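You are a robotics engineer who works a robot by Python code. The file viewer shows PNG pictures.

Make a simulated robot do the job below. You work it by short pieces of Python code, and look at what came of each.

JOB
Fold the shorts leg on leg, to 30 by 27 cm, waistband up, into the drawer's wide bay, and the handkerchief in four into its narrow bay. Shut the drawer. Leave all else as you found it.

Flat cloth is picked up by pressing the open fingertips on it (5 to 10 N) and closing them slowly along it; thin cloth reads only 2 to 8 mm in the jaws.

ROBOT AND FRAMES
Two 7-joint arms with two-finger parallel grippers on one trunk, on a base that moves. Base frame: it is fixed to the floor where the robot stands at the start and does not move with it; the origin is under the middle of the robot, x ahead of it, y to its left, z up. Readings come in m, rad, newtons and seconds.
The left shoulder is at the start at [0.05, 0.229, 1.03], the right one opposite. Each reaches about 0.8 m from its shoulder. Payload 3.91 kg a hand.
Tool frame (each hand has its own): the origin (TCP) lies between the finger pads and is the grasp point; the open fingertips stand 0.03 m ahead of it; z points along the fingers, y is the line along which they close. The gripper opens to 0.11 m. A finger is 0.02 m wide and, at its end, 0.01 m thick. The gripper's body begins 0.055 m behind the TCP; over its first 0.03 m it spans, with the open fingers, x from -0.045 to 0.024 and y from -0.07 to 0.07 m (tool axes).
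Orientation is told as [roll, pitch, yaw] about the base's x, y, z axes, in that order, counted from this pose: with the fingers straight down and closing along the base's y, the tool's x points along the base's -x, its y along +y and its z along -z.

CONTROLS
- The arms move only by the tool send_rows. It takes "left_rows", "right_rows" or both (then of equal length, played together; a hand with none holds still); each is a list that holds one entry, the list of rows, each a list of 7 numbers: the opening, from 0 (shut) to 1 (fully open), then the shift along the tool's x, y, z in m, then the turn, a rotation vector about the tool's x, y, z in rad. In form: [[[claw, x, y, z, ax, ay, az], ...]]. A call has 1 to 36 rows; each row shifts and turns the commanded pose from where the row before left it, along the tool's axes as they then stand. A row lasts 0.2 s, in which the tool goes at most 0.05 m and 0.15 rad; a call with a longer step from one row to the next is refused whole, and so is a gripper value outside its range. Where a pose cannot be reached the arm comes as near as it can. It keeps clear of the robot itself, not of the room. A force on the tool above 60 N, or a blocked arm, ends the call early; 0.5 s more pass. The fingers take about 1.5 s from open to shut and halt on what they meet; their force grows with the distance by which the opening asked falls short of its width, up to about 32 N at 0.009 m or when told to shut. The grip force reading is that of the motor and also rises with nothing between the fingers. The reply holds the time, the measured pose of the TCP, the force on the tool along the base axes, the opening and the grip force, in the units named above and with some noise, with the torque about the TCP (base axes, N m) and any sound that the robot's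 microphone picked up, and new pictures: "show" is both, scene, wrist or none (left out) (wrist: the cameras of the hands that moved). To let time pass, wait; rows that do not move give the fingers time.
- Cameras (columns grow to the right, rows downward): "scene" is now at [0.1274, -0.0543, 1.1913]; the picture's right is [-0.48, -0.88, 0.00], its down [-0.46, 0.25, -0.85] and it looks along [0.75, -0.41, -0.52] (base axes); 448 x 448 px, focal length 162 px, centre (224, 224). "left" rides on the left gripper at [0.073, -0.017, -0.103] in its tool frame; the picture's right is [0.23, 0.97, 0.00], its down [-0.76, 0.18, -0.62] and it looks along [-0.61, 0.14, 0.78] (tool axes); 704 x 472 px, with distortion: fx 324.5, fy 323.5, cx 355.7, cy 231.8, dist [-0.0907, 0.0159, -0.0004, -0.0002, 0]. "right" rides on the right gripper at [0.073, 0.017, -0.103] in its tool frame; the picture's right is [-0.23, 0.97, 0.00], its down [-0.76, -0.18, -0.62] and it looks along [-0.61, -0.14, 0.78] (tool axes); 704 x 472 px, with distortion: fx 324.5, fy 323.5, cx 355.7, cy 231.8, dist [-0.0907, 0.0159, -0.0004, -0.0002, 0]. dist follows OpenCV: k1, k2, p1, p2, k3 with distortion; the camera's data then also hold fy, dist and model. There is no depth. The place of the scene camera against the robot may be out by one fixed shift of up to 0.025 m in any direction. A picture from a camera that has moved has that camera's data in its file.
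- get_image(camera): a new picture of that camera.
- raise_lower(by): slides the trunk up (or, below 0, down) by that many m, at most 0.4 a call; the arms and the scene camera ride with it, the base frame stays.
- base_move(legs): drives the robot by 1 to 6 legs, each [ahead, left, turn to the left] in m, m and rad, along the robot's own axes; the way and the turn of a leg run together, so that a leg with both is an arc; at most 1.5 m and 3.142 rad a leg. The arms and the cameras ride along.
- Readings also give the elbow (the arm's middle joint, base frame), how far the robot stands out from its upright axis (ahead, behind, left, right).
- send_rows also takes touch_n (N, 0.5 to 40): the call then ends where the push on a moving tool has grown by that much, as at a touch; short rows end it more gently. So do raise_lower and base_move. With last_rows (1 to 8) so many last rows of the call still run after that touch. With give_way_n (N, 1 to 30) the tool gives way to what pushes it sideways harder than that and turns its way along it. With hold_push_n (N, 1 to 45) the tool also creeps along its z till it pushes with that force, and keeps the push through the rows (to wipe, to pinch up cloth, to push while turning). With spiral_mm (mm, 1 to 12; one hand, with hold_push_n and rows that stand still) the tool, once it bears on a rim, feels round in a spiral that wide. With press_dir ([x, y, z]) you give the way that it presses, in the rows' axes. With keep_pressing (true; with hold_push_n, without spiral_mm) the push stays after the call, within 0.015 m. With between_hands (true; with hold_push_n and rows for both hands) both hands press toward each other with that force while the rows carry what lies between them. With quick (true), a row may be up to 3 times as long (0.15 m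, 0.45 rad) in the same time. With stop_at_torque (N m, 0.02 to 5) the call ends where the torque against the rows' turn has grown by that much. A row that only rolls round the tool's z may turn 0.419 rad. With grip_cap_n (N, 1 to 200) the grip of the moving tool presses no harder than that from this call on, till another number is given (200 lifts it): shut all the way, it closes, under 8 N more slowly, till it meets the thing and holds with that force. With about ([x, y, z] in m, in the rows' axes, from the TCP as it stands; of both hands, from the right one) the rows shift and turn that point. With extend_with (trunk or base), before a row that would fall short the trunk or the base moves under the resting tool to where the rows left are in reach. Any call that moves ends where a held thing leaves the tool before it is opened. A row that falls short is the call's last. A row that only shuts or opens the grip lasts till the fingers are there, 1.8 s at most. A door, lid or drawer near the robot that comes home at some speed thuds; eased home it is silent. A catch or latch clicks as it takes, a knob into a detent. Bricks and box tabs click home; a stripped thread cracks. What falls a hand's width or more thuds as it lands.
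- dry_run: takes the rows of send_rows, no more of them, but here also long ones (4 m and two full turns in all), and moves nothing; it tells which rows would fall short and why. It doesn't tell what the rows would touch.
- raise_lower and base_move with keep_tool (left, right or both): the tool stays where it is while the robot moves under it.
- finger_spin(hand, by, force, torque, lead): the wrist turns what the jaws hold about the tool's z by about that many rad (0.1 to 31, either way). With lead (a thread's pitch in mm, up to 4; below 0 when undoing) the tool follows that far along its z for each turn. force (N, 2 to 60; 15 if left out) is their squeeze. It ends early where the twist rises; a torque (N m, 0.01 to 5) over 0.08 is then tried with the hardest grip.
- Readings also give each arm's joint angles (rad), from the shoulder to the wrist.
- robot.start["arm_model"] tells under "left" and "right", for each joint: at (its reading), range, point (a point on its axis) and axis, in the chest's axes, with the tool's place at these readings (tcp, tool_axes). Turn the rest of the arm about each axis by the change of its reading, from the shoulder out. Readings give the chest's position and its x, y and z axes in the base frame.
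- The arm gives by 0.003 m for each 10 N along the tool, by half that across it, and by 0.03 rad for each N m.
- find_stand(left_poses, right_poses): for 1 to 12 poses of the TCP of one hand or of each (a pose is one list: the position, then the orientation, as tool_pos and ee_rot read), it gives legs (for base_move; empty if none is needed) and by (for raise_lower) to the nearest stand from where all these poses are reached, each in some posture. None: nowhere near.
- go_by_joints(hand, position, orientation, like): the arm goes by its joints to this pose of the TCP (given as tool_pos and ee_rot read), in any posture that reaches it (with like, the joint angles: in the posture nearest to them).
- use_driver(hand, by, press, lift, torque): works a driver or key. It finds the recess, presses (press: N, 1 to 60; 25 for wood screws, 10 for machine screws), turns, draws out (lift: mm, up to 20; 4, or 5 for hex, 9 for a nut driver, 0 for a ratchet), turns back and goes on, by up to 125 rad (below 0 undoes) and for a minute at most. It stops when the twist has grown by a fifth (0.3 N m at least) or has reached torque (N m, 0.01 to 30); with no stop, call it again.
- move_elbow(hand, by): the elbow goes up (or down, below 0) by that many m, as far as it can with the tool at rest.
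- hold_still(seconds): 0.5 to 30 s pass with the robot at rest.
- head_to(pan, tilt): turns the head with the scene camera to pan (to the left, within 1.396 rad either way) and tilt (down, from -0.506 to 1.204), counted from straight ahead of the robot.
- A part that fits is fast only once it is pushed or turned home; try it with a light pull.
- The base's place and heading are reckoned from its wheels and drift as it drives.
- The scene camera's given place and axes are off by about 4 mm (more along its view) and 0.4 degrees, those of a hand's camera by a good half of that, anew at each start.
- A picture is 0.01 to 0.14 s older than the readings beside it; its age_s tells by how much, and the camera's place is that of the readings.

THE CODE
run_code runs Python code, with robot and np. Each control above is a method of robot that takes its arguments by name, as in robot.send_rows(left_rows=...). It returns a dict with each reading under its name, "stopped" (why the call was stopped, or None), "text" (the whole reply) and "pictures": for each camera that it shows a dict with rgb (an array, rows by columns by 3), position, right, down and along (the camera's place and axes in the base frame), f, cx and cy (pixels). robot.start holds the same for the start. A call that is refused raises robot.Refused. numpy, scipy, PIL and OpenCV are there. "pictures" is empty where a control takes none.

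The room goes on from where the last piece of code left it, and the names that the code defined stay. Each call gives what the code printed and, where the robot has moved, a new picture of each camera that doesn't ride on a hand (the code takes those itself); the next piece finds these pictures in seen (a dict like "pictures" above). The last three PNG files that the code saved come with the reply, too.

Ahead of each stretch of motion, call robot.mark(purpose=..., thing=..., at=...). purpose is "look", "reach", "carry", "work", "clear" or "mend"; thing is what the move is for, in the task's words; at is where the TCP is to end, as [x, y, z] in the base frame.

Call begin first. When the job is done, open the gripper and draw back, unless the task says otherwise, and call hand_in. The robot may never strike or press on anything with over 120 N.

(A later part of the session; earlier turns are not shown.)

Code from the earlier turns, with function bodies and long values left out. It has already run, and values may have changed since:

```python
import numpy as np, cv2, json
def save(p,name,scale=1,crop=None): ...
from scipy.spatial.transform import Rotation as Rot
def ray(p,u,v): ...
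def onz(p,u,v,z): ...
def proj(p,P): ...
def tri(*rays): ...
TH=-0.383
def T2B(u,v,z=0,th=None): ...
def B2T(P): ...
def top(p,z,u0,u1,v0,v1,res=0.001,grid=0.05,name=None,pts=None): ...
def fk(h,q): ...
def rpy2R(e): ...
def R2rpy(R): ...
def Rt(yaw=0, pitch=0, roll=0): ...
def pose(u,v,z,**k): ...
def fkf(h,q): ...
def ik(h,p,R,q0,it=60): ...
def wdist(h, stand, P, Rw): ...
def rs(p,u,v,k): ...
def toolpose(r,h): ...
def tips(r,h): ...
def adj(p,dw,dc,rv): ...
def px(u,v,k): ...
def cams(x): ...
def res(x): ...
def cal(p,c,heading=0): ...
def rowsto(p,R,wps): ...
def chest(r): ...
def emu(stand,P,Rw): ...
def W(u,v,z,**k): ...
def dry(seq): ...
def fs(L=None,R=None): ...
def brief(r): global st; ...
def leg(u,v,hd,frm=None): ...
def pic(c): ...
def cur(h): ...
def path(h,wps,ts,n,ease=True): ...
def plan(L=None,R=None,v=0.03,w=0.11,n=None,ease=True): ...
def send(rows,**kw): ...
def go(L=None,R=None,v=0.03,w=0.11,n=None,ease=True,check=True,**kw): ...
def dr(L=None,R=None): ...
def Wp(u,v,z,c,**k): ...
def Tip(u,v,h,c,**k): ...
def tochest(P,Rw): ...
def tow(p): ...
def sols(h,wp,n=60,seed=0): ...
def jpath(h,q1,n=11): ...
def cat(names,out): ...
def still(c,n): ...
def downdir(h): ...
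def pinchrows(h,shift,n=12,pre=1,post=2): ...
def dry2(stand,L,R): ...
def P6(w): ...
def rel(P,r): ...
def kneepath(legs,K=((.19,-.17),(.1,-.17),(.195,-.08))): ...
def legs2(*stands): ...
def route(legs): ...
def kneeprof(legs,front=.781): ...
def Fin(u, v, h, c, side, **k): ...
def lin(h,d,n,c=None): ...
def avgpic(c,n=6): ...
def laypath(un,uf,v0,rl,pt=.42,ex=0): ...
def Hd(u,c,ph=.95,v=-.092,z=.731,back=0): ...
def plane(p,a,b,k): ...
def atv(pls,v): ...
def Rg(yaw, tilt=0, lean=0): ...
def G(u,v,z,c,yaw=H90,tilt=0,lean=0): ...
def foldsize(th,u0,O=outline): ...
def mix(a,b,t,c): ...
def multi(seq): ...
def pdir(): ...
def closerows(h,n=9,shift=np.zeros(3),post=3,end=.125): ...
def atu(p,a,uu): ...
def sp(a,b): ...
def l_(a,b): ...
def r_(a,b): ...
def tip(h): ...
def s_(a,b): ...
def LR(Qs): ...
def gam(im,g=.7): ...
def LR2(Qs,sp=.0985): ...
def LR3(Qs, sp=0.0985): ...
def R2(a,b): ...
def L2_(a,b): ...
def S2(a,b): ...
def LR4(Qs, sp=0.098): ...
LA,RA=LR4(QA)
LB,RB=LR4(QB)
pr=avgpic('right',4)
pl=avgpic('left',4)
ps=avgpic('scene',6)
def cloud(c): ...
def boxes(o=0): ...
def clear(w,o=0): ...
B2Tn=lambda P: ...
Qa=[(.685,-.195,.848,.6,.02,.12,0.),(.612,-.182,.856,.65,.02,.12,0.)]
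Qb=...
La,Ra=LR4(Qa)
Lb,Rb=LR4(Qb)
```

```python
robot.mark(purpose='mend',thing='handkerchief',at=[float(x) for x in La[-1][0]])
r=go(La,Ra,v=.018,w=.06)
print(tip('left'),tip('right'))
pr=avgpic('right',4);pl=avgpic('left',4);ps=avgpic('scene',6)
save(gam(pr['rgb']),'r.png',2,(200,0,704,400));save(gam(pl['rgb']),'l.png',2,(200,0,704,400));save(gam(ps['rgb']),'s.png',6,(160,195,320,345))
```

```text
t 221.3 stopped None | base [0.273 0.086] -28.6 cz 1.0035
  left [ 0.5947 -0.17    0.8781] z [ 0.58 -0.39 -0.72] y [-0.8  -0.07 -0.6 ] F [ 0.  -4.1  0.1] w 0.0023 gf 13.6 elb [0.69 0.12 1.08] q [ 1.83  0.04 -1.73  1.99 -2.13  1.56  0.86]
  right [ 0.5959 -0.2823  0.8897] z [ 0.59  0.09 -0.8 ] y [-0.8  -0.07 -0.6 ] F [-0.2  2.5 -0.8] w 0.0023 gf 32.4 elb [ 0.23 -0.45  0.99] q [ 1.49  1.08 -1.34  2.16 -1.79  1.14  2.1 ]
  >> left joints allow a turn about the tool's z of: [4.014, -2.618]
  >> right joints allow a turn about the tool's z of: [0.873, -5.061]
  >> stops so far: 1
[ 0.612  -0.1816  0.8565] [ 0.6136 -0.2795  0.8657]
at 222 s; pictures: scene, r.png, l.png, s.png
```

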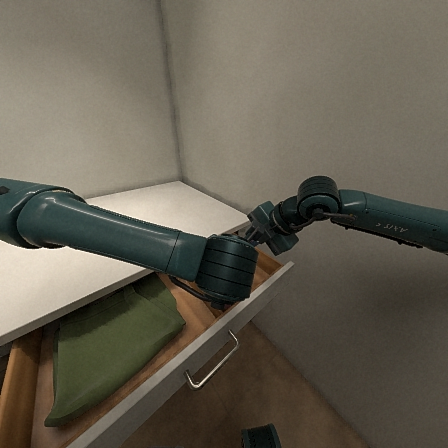

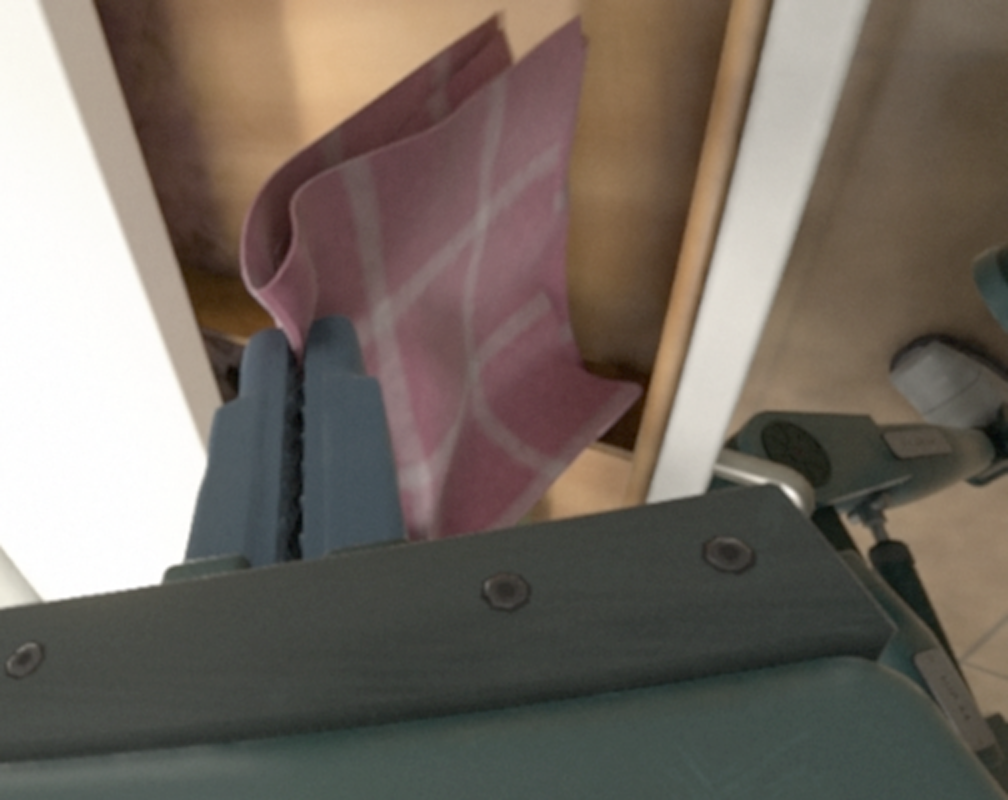

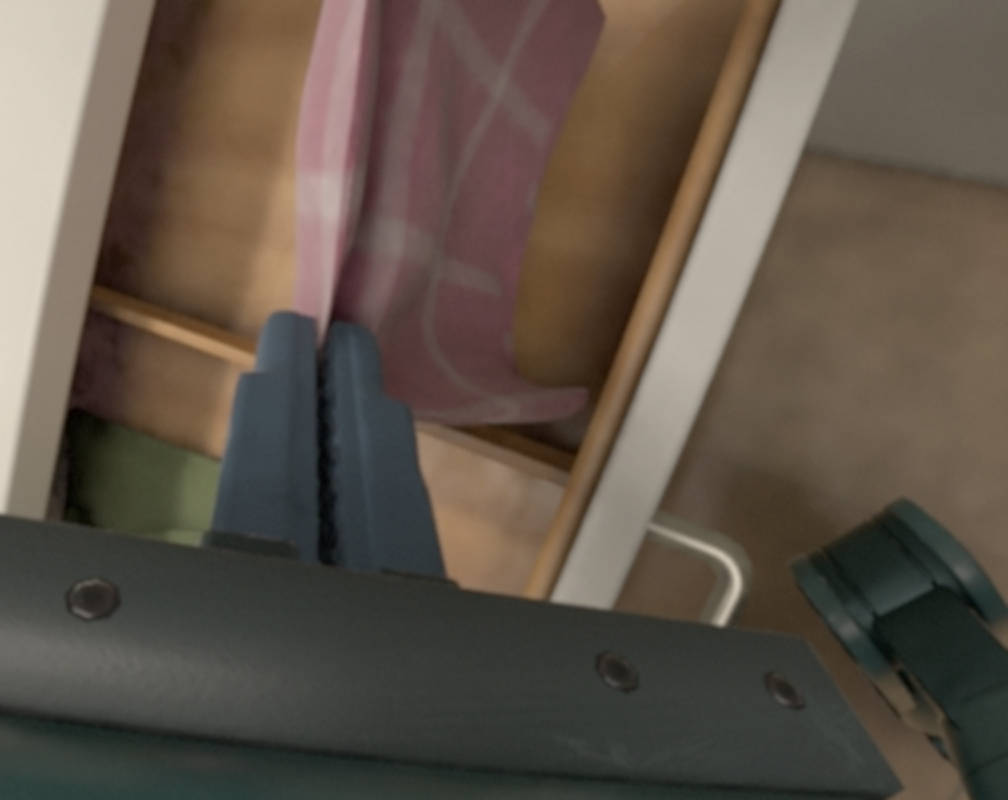

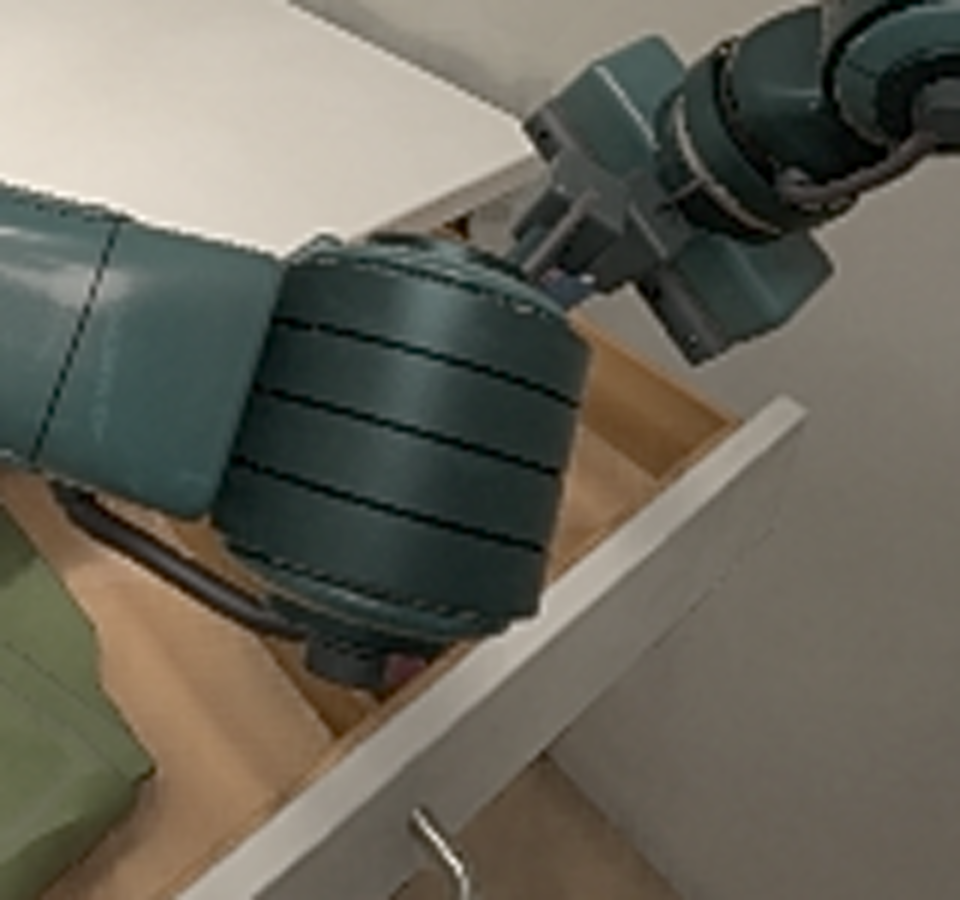

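```python
Qb=[(.612,-.186,.828,.7,.02,.11,0.),(.645,-.203,.797,.65,.02,.08,0.),(.70,-.224,.76,.55,0,.04,0.),(.755,-.232,.734,.47,0,0,0.)]
Lb,Rb=LR4(Qb,sp=.0975)
robot.mark(purpose='carry',thing='handkerchief',at=[float(x) for x in Lb[-1][0]])
r=go(Lb,Rb,v=.014,w=.06)
print(tip('left'),tip('right'))
pr=avgpic('right',4);pl=avgpic('left',4);ps=avgpic('scene',6)
save(gam(pr['rgb']),'r.png',2,(200,0,704,400));save(gam(pl['rgb']),'l.png',2,(200,0,704,400));save(gam(ps['rgb']),'s.png',6,(160,195,320,345))
```

```text
t 225.3 stopped None | base [0.273 0.086] -28.6 cz 1.0057
  left [ 0.7421 -0.2229  0.7598] z [ 0.44 -0.27 -0.86] y [-0.89 -0.   -0.46] F [-0.4 -3.2 -0.1] w 0.0023 gf 13.0 elb [0.7  0.12 1.01] q [ 1.59  0.05 -1.88  1.35 -2.04  1.14  0.34]
  right [ 0.7445 -0.3356  0.7561] z [ 0.45  0.21 -0.87] y [-0.89 -0.   -0.46] F [-0.2  1.3 -0.3] w 0.0023 gf 31.4 elb [ 0.36 -0.4   0.94] q [ 1.31  0.6  -1.41  1.25 -1.61  1.02  1.61]
  >> left joints allow a turn about the tool's z of: [3.316, -3.142]
  >> right joints allow a turn about the tool's z of: [1.396, -4.538]
  >> stops so far: 1
[ 0.7553 -0.2311  0.7341] [ 0.7579 -0.3292  0.7301]
at 225 s; pictures: scene, r.png, l.png, s.png
```

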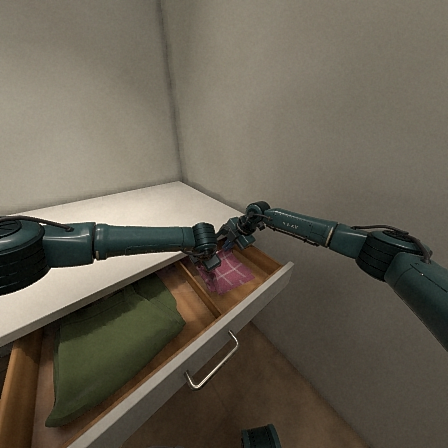

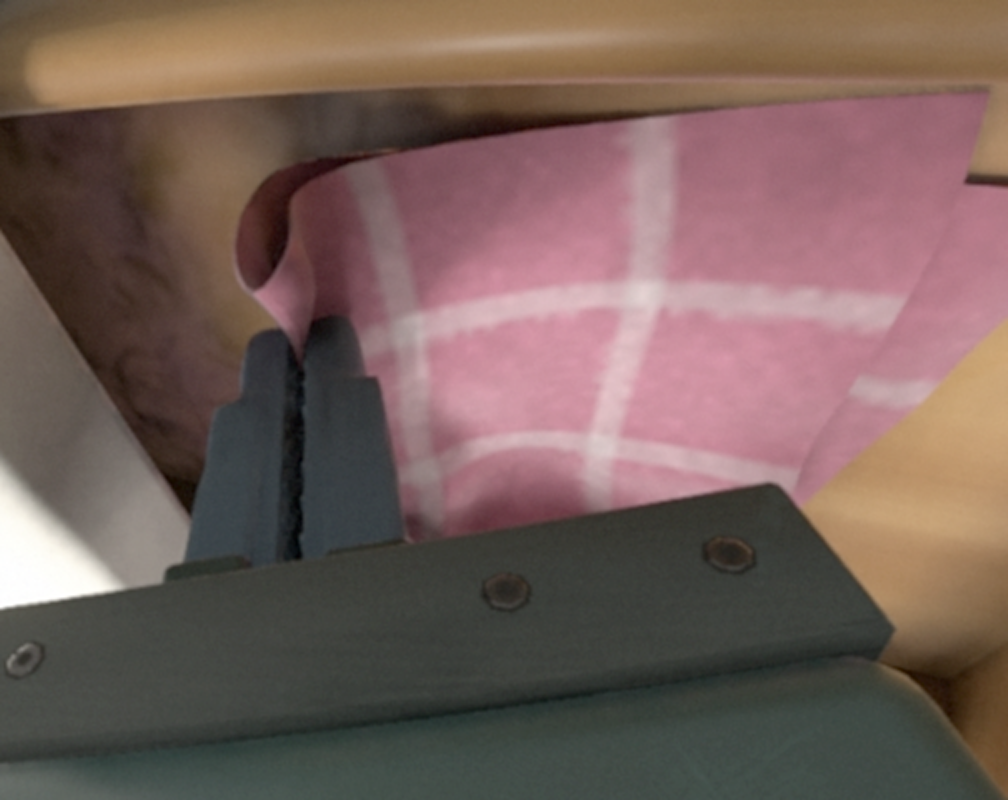

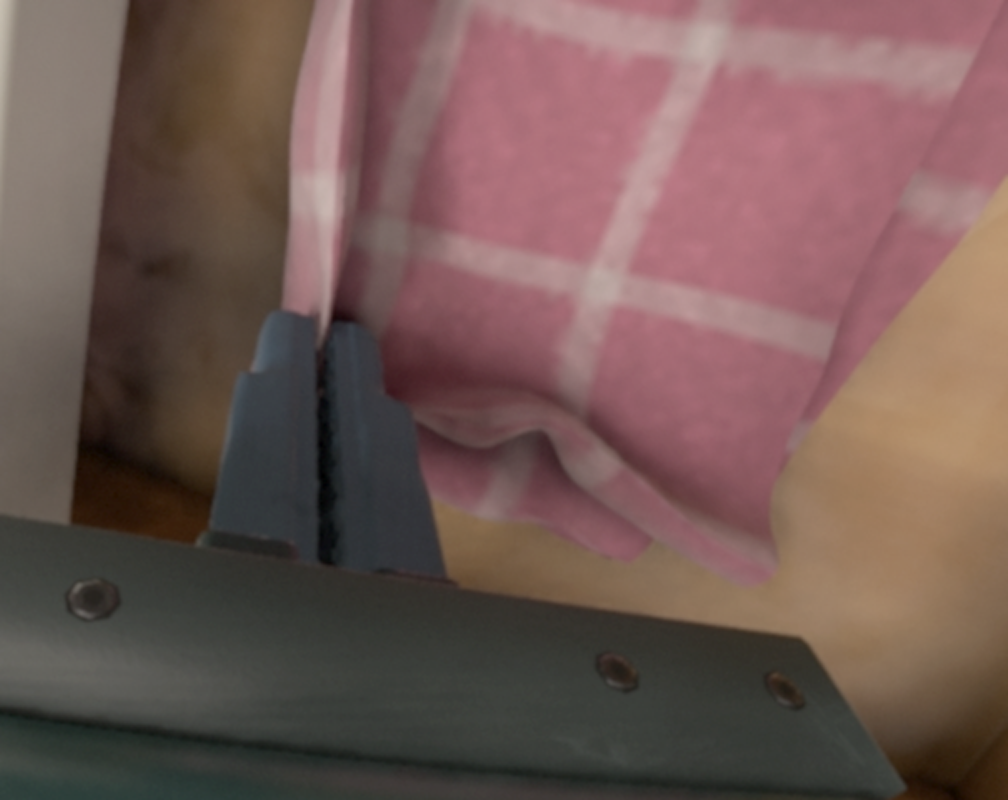

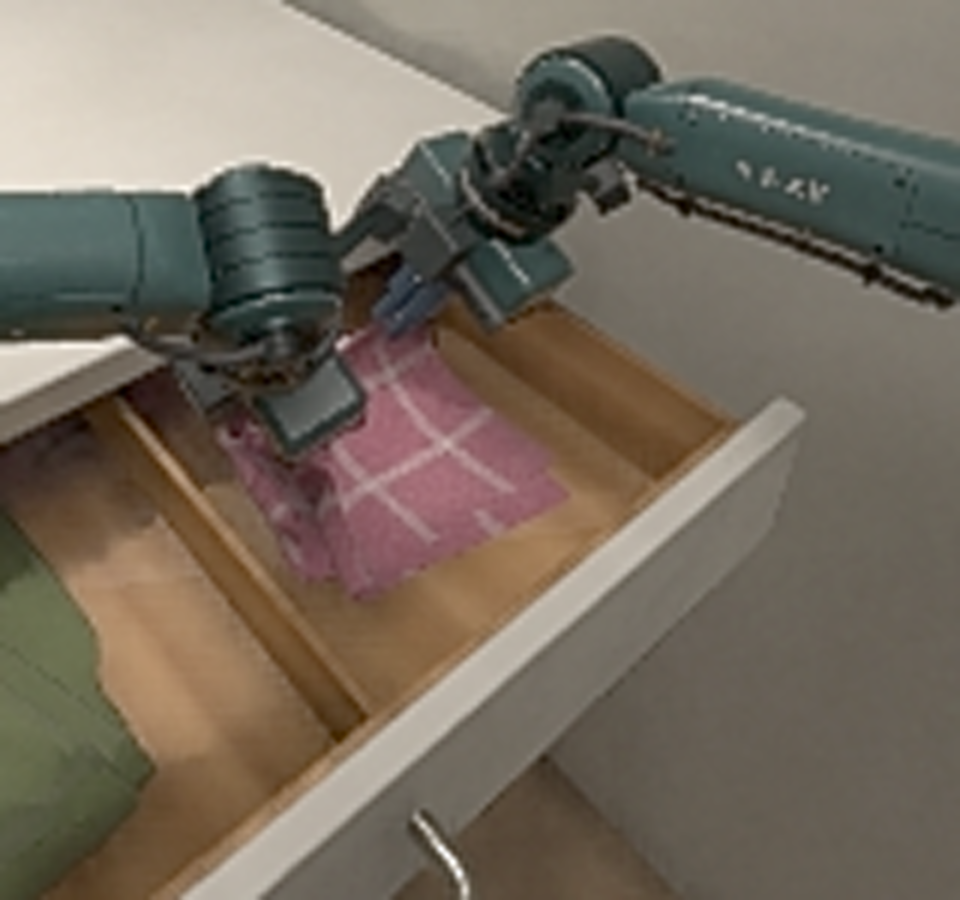

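```python
Qc=[(.753,-.231,.728,.43,0,0,.24)]
Qd=[(.735,-.228,.768,.42,0,0,.24),(.70,-.215,.82,.35,0,0,.24)]
Lc,Rc=LR4(Qc,sp=.0975);Ld,Rd=LR4(Qd,sp=.0975)
Ld.append(G(.665,-.17,.865,.24,tilt=.25,lean=.25));Rd.append(G(.645,-.30,.85,.24,tilt=-.15,lean=.25))
for a,b in zip(Lc+Ld,Rc+Rd): print(clear(a),clear(b))
print(dr(Lc+Ld,Rc+Rd))
robot.mark(purpose='clear',thing='handkerchief',at=[float(x) for x in Ld[-1][0]])
rows=plan(Lc,Rc,n=3)
for k in rows: rows[k][0]+=still(.24,2)[0]
r=send(rows)
pr=pic('right');pl=pic('left')
save(gam(pr['rgb']),'r0.png',1.2,(200,0,704,400));save(gam(pl['rgb']),'l0.png',1.2,(200,0,704,400));cat(['r0.png','l0.png'],'c.png')
r=go(Ld,Rd,v=.018,w=.06)
pr=avgpic('right',4);pl=avgpic('left',4);ps=avgpic('scene',6)
save(gam(pr['rgb']),'r.png',1.4);save(gam(pl['rgb']),'l.png',1.4)
```

```text
{'table': 0.011, 'panel': 0.087, 'div': 0.022, 'rwall': 0.12, 'floor': 0.026} {'table': 0.013, 'panel': 0.087, 'div': 0.147, 'rwall': 0.015, 'floor': 0.022}
{'table': 0.02, 'panel': 0.088, 'div': 0.061, 'rwall': 0.147, 'floor': 0.066} {'table': 0.019, 'panel': 0.088, 'div': 0.157, 'rwall': 0.043, 'floor': 0.062}
{'table': 0.059, 'panel': 0.102, 'div': 0.083, 'rwall': 0.167, 'floor': 0.119} {'table': 0.056, 'panel': 0.104, 'div': 0.159, 'rwall': 0.074, 'floor': 0.115}
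{'table': 0.11, 'panel': 0.118, 'div': 0.117, 'rwall': 0.226, 'floor': 0.167} {'table': 0.121, 'panel': 0.094, 'div': 0.168, 'rwall': 0.107, 'floor': 0.153}
every row is in reach
t 226.5 stopped None | base [0.273 0.086] -28.6 cz 1.0057
  left [ 0.7404 -0.2226  0.7538] z [ 0.4  -0.28 -0.87] y [-0.91 -0.   -0.41] F [-0.2 -1.4 -0.3] w 0.0257 gf 0.0 elb [0.7  0.12 1.  ] q [ 1.58  0.06 -1.86  1.34 -2.01  1.12  0.32]
  right [ 0.7429 -0.3353  0.7506] z [ 0.41  0.2  -0.89] y [-0.91 -0.   -0.42] F [-0.2  0.   0. ] w 0.0265 gf 0.1 elb [ 0.37 -0.4   0.94] q [ 1.32  0.58 -1.42  1.23 -1.6   1.06  1.62]
  >> left joints allow a turn about the tool's z of: [3.316, -3.142]
  >> right joints allow a turn about the tool's z of: [1.396, -4.538]
  >> stops so far: 1
t 229.0 stopped None | base [0.273 0.086] -28.6 cz 1.0054
  left [ 0.6589 -0.1628  0.8937] z [ 0.24 -0.25 -0.94] y [-0.97  0.   -0.25] F [-0.1 -0.8 -0.2] w 0.0257 gf 0.1 elb [0.71 0.17 1.08] q [ 1.82  0.23 -1.64  1.71 -1.66  1.4   0.4 ]
  right [ 0.6385 -0.305   0.8785] z [ 0.24  0.16 -0.96] y [-0.97  0.   -0.24] F [-0.  -0.2 -0.2] w 0.0265 gf 0.1 elb [ 0.31 -0.43  1.01] q [ 1.58  0.8  -1.41  1.69 -1.49  1.45  1.96]
  >> left joints allow a turn about the tool's z of: [3.316, -2.618]
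  >> right joints allow a turn about the tool's z of: [1.047, -4.887]
  >> stops so far: 1
at 229 s; pictures: scene, c.png, r.png, l.png
```

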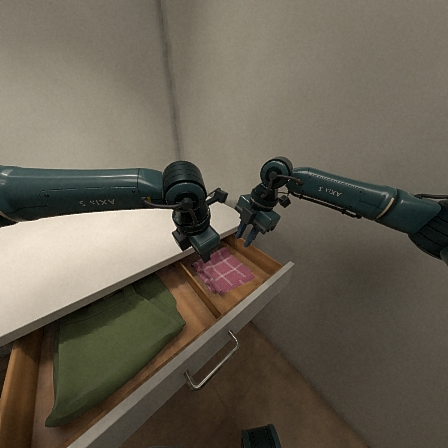

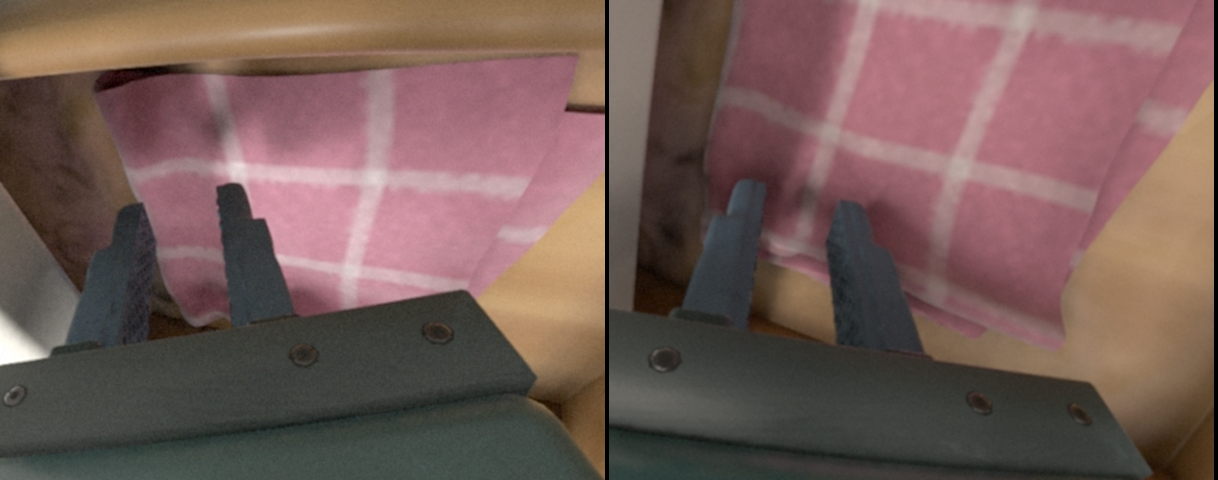

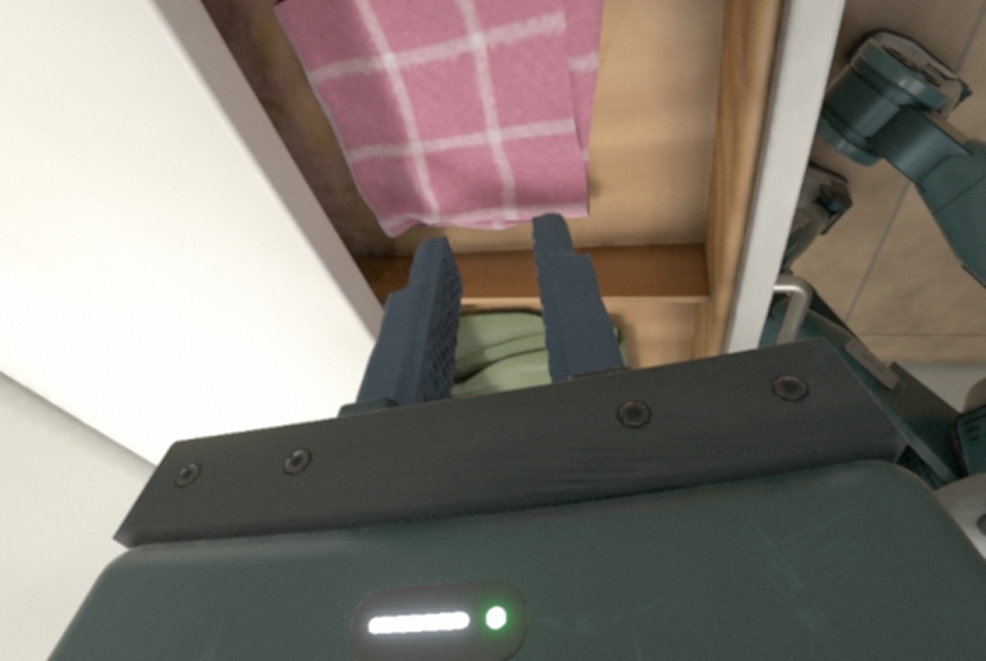

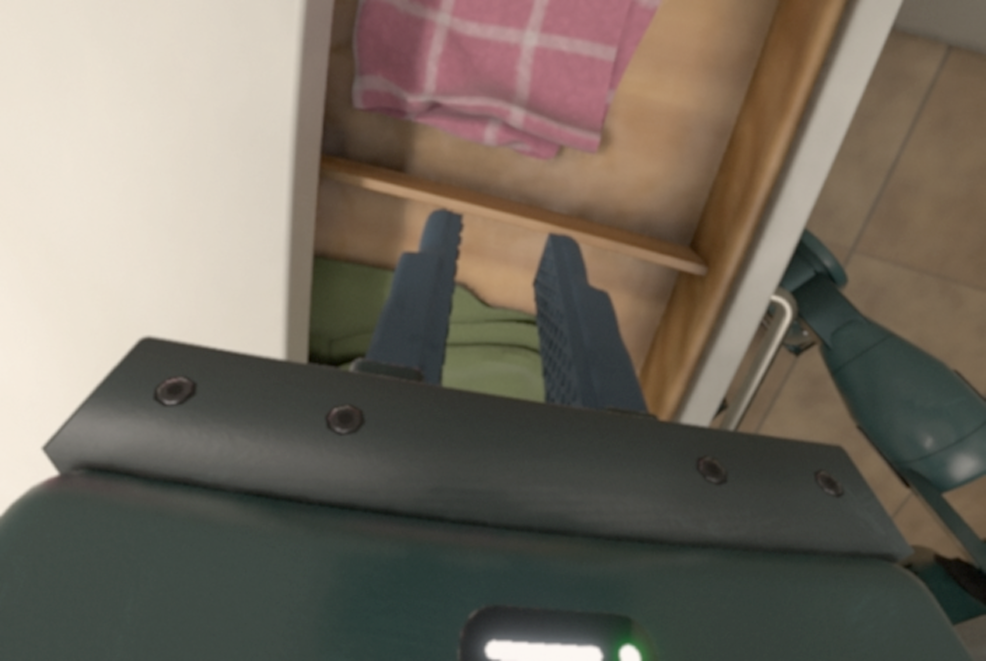

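```python
for p,n in((pr,'tr.png'),(pl,'tl.png'),(ps,'ts.png')):
    q=dict(p);q['rgb']=gam(p['rgb']);top(q,.695,.53,.83,-.42,-.12,res=.0007,grid=.05,name=n)
cat(['tr.png','tl.png','ts.png'],'c.png')
save(gam(ps['rgb']),'s.png',9,(175,225,285,310))
save(gam(pl['rgb']),'l.png',4,(230,0,500,140))
for nm,a,b in(('far left',(390/1.4,236/1.4),(356/1.4,107/1.4)),('near left',(587/1.4,215/1.4),(597/1.4,151/1.4)),('cross1',(494/1.4,135/1.4),(532/1.4,37/1.4)),('cross2',(417/1.4,147/1.4),(443/1.4,20/1.4))):
    X,e=tri(ray(pr,*a),ray(pl,*b));print(nm,B2T(X).round(3),np.round(e,4))
```

```text
far left [ 0.792 -0.203  0.712] [0.0072 0.0072]
near left [ 0.634 -0.21   0.711] [0.0056 0.0056]
cross1 [ 0.691 -0.266  0.695] [0.0064 0.0064]
cross2 [ 0.748 -0.265  0.695] [0.0071 0.0071]
at 229 s; pictures: c.png, s.png, l.png
```

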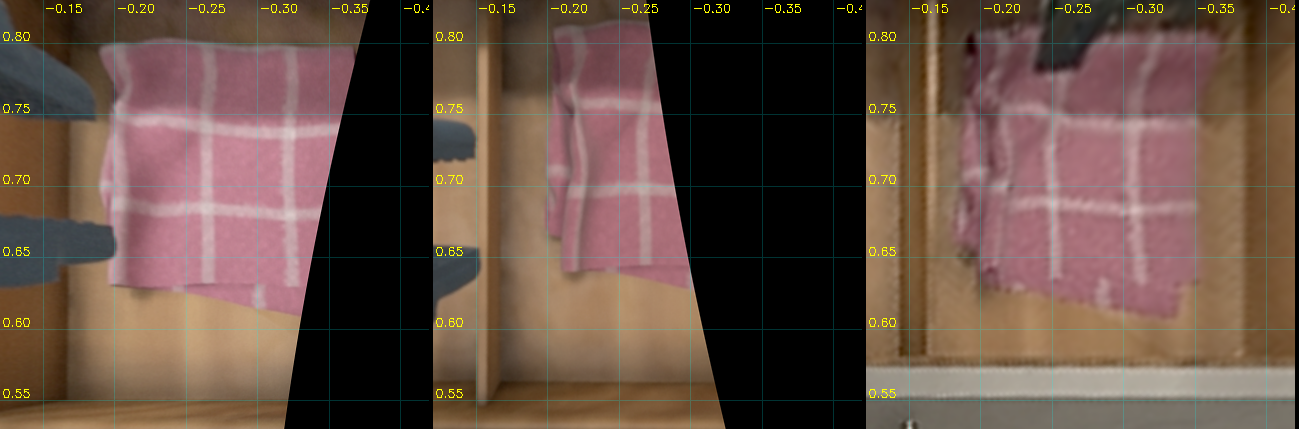

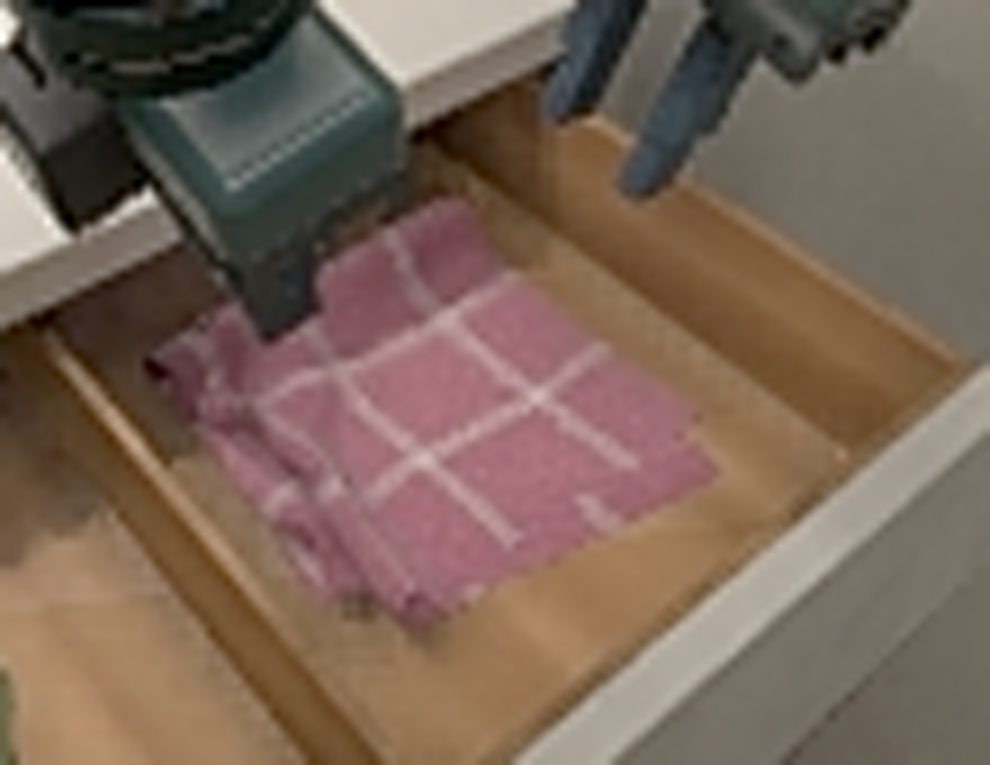

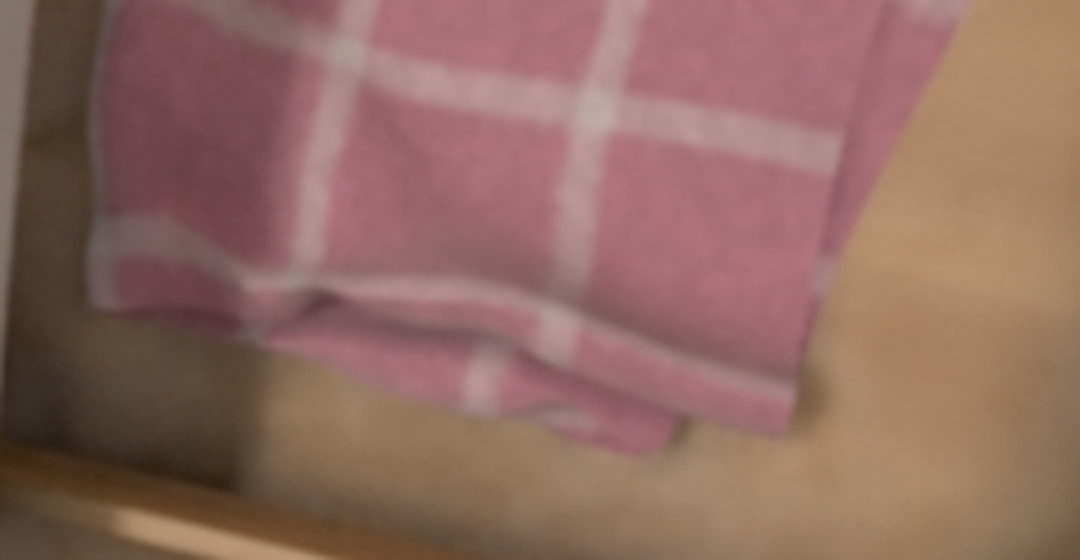

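```python
Rs=[G(.54,-.27,.835,.1,tilt=-.12,lean=.15),G(.497,-.245,.795,0.,tilt=-.1,lean=.12),G(.5,-.235,.738,0.,tilt=-.1,lean=.15)]
Ls=[G(.66,-.08,.915,.5,tilt=.28,lean=.2),G(.65,.02,.96,.8,tilt=.3,lean=.15),G(.645,.10,.985,1.,tilt=.33,lean=.1)]
print(dr(Ls,Rs))
Rp=[G(.56,-.225,.735,0.,tilt=-.08,lean=.3),G(.66,-.215,.732,0.,tilt=-.04,lean=.55),G(.745,-.21,.73,0.,lean=.7),G(.785,-.21,.73,0.,lean=.7)]
print(dr(None,Rs+Rp))
for w in Rs: print(clear(w))
for w in Rp:
    u=B2T(w[0]+.03*w[1][:,2])[0];print(round(u,3),clear(w,o=u+.009-.526))
```

```text
every row is in reach
right hand would fall short: row 7 (row 7: the arm would meet the other arm; short by 0.043 m and 0.0 rad; the last pose is in reach with the trunk moved by 0.1 m; with extend_with the robot looks for a place from which the rows are in reach)
{'table': 0.218, 'panel': 0.059, 'div': 0.139, 'rwall': 0.125, 'floor': 0.144}
{'table': 0.235, 'panel': 0.029, 'div': 0.104, 'rwall': 0.14, 'floor': 0.114}
{'table': 0.222, 'panel': 0.013, 'div': 0.077, 'rwall': 0.098, 'floor': 0.063}
0.56 {'table': 0.177, 'panel': -0.001, 'div': 0.06, 'rwall': 0.106, 'floor': 0.053}
0.66 {'table': 0.108, 'panel': 0.0, 'div': 0.051, 'rwall': 0.124, 'floor': 0.053}
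0.745 {'table': 0.039, 'panel': 0.001, 'div': 0.047, 'rwall': 0.138, 'floor': 0.052}
0.785 {'table': 0.011, 'panel': 0.001, 'div': 0.047, 'rwall': 0.138, 'floor': 0.052}
at 229 s; pictures: scene
```

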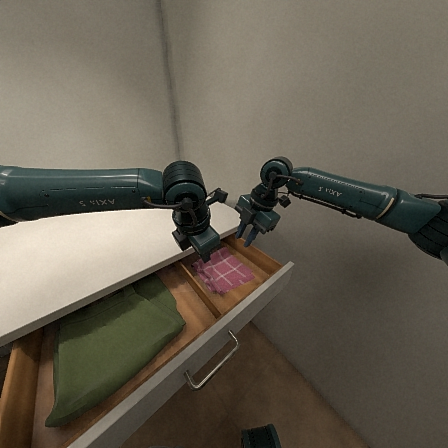

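```python
robot.mark(purpose='reach',thing='drawer',at=[float(x) for x in Rs[-1][0]])
r=go(Ls,Rs,v=.025,w=.08)
print(tip('left'),tip('right'))
pr=avgpic('right',3);pl=avgpic('left',4);ps=avgpic('scene',6)
for p,n in((pl,'tl.png'),(ps,'ts.png')):
    q=dict(p);q['rgb']=gam(p['rgb']);top(q,.70,.5,.95,-.42,.26,res=.001,grid=.05,name=n)
cat(['tl.png','ts.png'],'c.png')
save(gam(pr['rgb']),'r.png',1.2);save(gam(pl['rgb']),'l.png',1.4)
print(dr(None,Rp))
```

```text
t 232.1 stopped None | base [0.273 0.086] -28.6 cz 1.0052
  left [0.6416 0.1099 1.0139] z [ 0.09 -0.33 -0.94] y [-1.  -0.  -0.1] F [-0.3 -0.4  0. ] w 0.11 gf 0.0 elb [0.67 0.44 1.07] q [ 2.02  1.14 -1.28  2.29 -1.1   1.63  0.17]
  right [ 0.4953 -0.2382  0.7679] z [ 0.15  0.1  -0.98] y [-0.99 -0.   -0.15] F [-0.3 -0.1  0.1] w 0.0 gf 24.1 elb [ 0.23 -0.45  0.97] q [ 1.39  1.04 -1.57  2.29 -1.77  1.34  2.31]
  >> left joints allow a turn about the tool's z of: [3.316, -2.793]
  >> right joints allow a turn about the tool's z of: [0.698, -5.236]
  >> stops so far: 1
[0.6444 0.1001 0.9857] [ 0.4998 -0.2352  0.7384]
every row is in reach
at 232 s; pictures: scene, c.png, r.png, l.png
```

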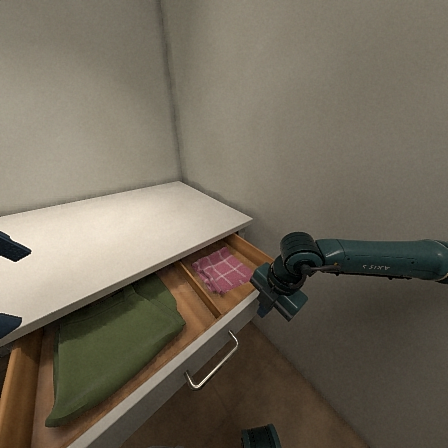

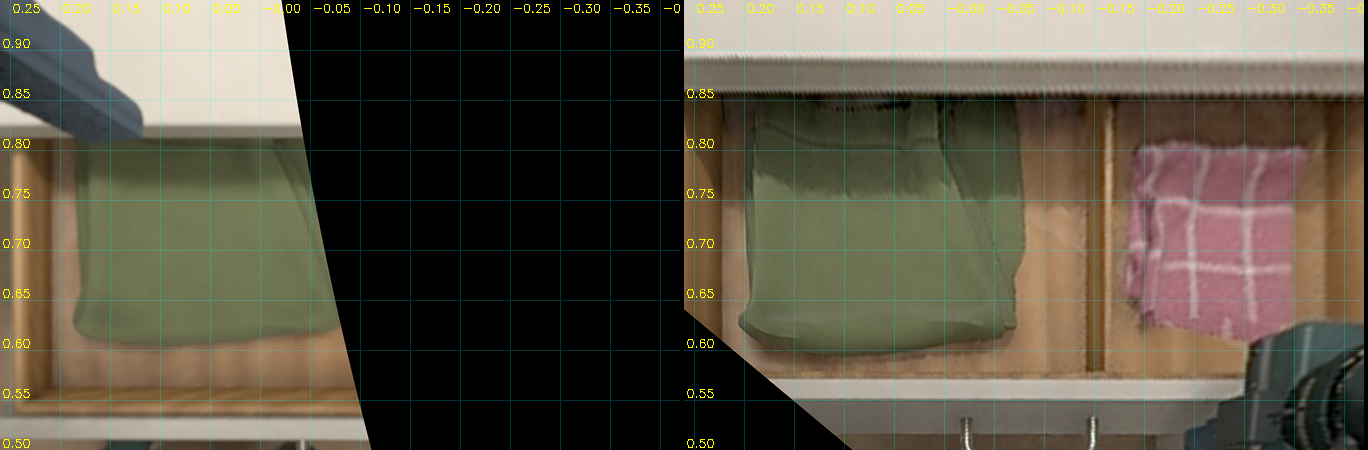

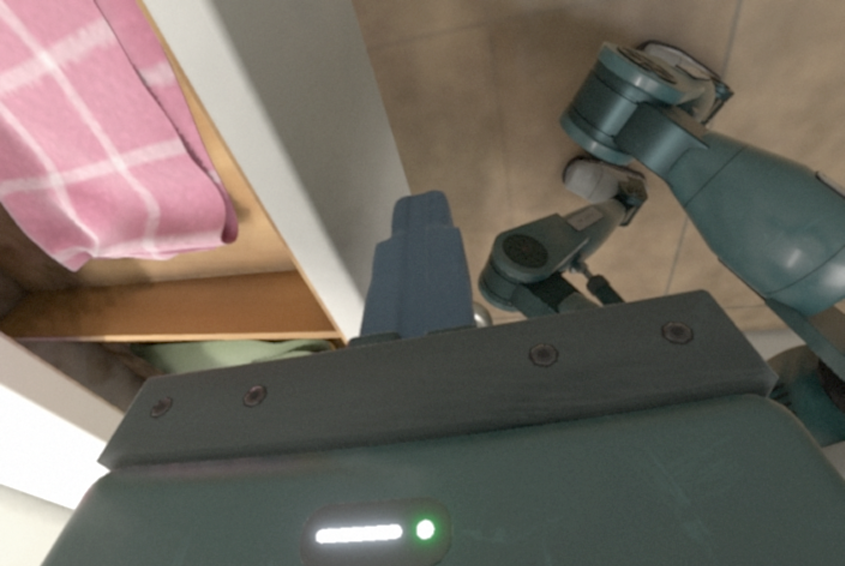

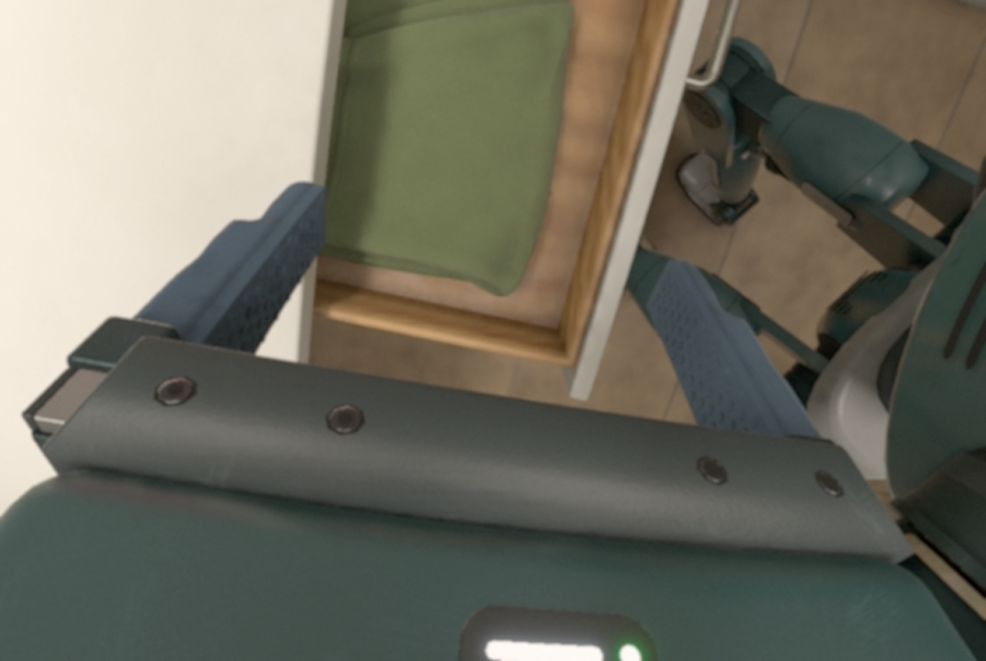

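```python
robot.mark(purpose='work',thing='drawer',at=[float(x) for x in Rp[-1][0]])
r=go(None,[G(.52,-.232,.737,0.,tilt=-.09,lean=.2)]+Rp[:3],v=.014,w=.05)
print(tip('right'))
if r['stopped'] is None:
    d=T2B(.047,0,0)-T2B(0,0,0)
    r=send(dict(right_rows=[lin('right',d,16)]),touch_n=6)
print(tip('right'))
pr=avgpic('right',3);pl=avgpic('left',3)
save(gam(pr['rgb']),'r.png',1.4);save(gam(pl['rgb']),'l.png',1.4)
```

```text
t 235.9 stopped None | base [0.273 0.086] -28.6 cz 1.0047
  left [0.6417 0.1097 1.0138] z [ 0.09 -0.33 -0.94] y [-1.  -0.  -0.1] F [-0.4 -0.5 -0.2] w 0.11 gf 0.1 elb [0.67 0.44 1.07] q [ 2.02  1.14 -1.28  2.29 -1.1   1.63  0.17]
  right [ 0.7255 -0.2117  0.7531] z [ 0.64 -0.   -0.77] y [-0.77 -0.   -0.64] F [-3.3 -2.3 -0.6] w 0.0 gf 24.4 elb [ 0.37 -0.39  0.93] q [ 1.29  0.56 -1.55  1.77 -2.36  1.    2.47]
  >> right joints allow a turn about the tool's z of: [1.222, -6.283]
  >> stops so far: 1
[ 0.7447 -0.2119  0.73  ]
t 238.9 stopped stopped in row 12 (right hand): the force on the tool changed by as much as was asked; the commanded pose now lies on the row's line, as far along as the tool got | base [0.273 0.086] -28.6 cz 1.0051
  left [0.6417 0.1099 1.0138] z [ 0.09 -0.33 -0.94] y [-1.  -0.  -0.1] F [-0.3 -0.3 -0.1] w 0.11 gf 0.0 elb [0.67 0.44 1.07] q [ 2.02  1.14 -1.28  2.29 -1.1   1.63  0.17]
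  right [ 0.7555 -0.2107  0.7527] z [ 0.64 -0.   -0.77] y [-0.77  0.   -0.64] F [-1.9 -0.4  0.2] w 0.0 gf 24.5 elb [ 0.39 -0.38  0.93] q [ 1.31  0.49 -1.56  1.64 -2.31  0.96  2.42]
  >> right joints allow a turn about the tool's z of: [1.222, -6.283]
  >> heard: click
  >> stops so far: 1
  >> stopped in row 12 (right hand): the force on the tool changed by as much as was asked; the commanded pose now lies on the row's line, as far along as the tool got
[ 0.7747 -0.2107  0.7296]
at 239 s; pictures: scene, r.png, l.png
```

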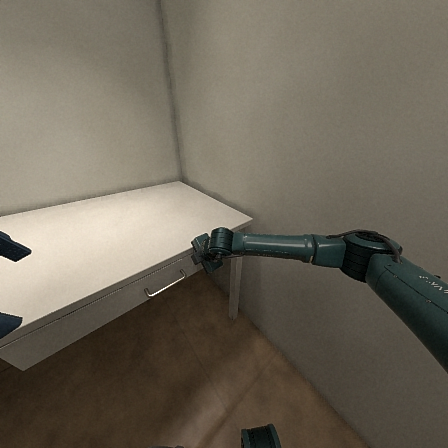

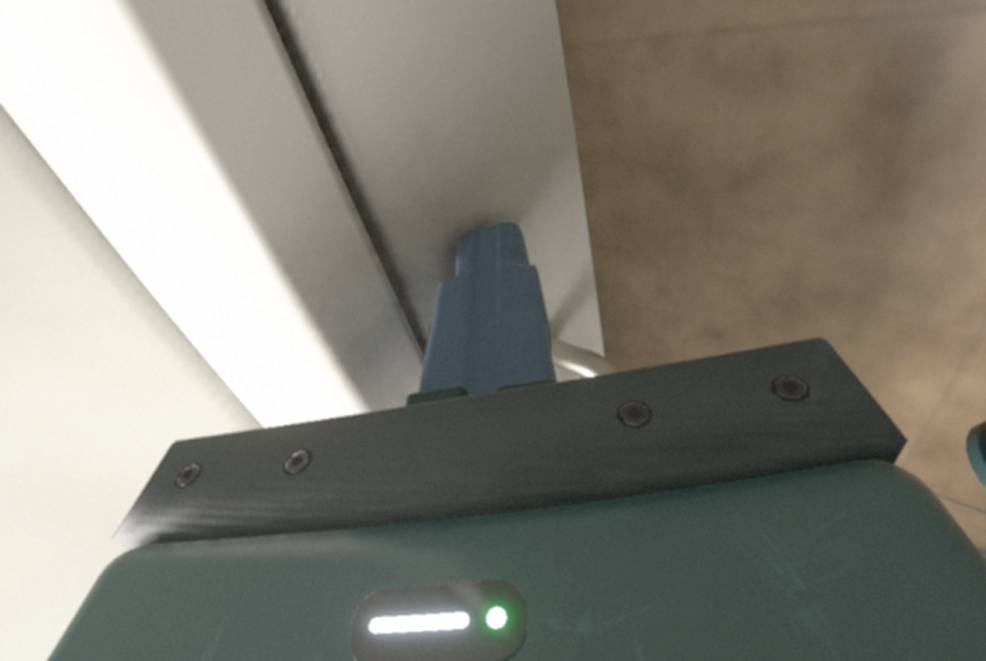

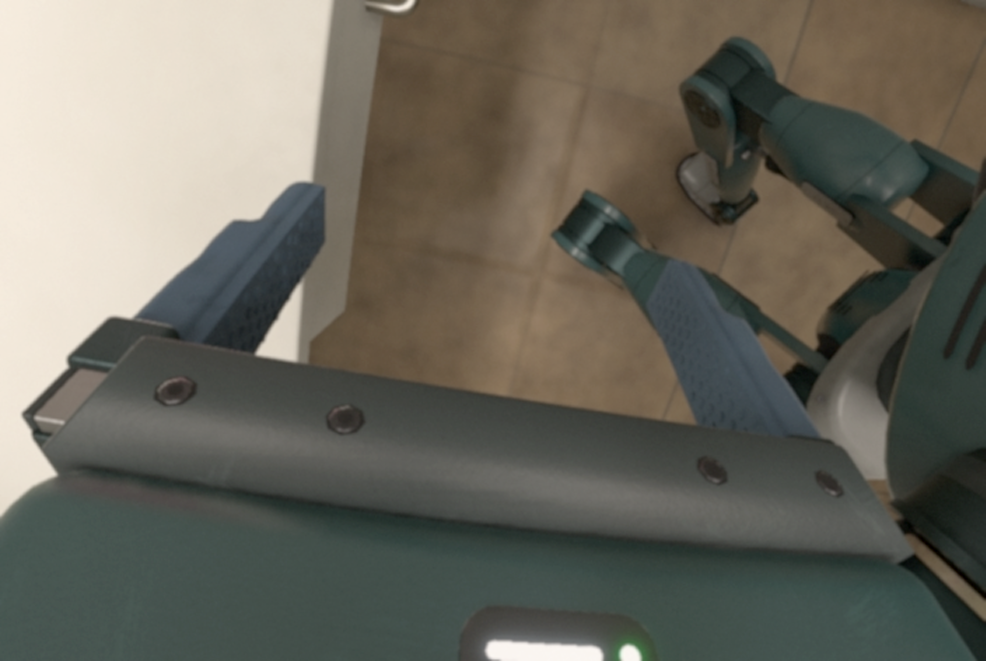

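```python
Re=[G(.725,-.213,.755,0.1,lean=.62),G(.665,-.22,.83,.6,lean=.4),G(.63,-.225,.90,1.,lean=.2)]
for w in Re: print(clear(w,o=.257))
robot.mark(purpose='clear',thing='drawer',at=[float(x) for x in Re[-1][0]])
r=go(None,Re,v=.028,w=.08)
ps=avgpic('scene',6);pr=avgpic('right',3)
save(gam(ps['rgb']),'s.png',4,(0,170,280,400));save(gam(pr['rgb']),'r.png',1.4)
```

```text
{'table': 0.041, 'panel': 0.045, 'div': 0.085, 'rwall': 0.176, 'floor': 0.101}
{'table': 0.085, 'panel': 0.108, 'div': 0.156, 'rwall': 0.202, 'floor': 0.187}
{'table': 0.138, 'panel': 0.166, 'div': 0.214, 'rwall': 0.238, 'floor': 0.25}
t 241.0 stopped None | base [0.273 0.086] -28.6 cz 1.0061
  left [0.6417 0.1099 1.0138] z [ 0.09 -0.33 -0.94] y [-1.  -0.  -0.1] F [-0.3 -0.1 -0.1] w 0.11 gf 0.0 elb [0.67 0.44 1.07] q [ 2.02  1.14 -1.29  2.29 -1.1   1.63  0.17]
  right [ 0.6228 -0.2245  0.9293] z [ 0.21 -0.   -0.98] y [-0.98 -0.   -0.21] F [-0.1  0.1 -0.1] w 0.11 gf 0.1 elb [ 0.36 -0.41  1.04] q [ 1.68  0.63 -1.36  1.84 -1.55  1.66  2.3 ]
  >> right joints allow a turn about the tool's z of: [0.698, -5.236]
  >> stops so far: 1
at 241 s; pictures: scene, s.png, r.png
```

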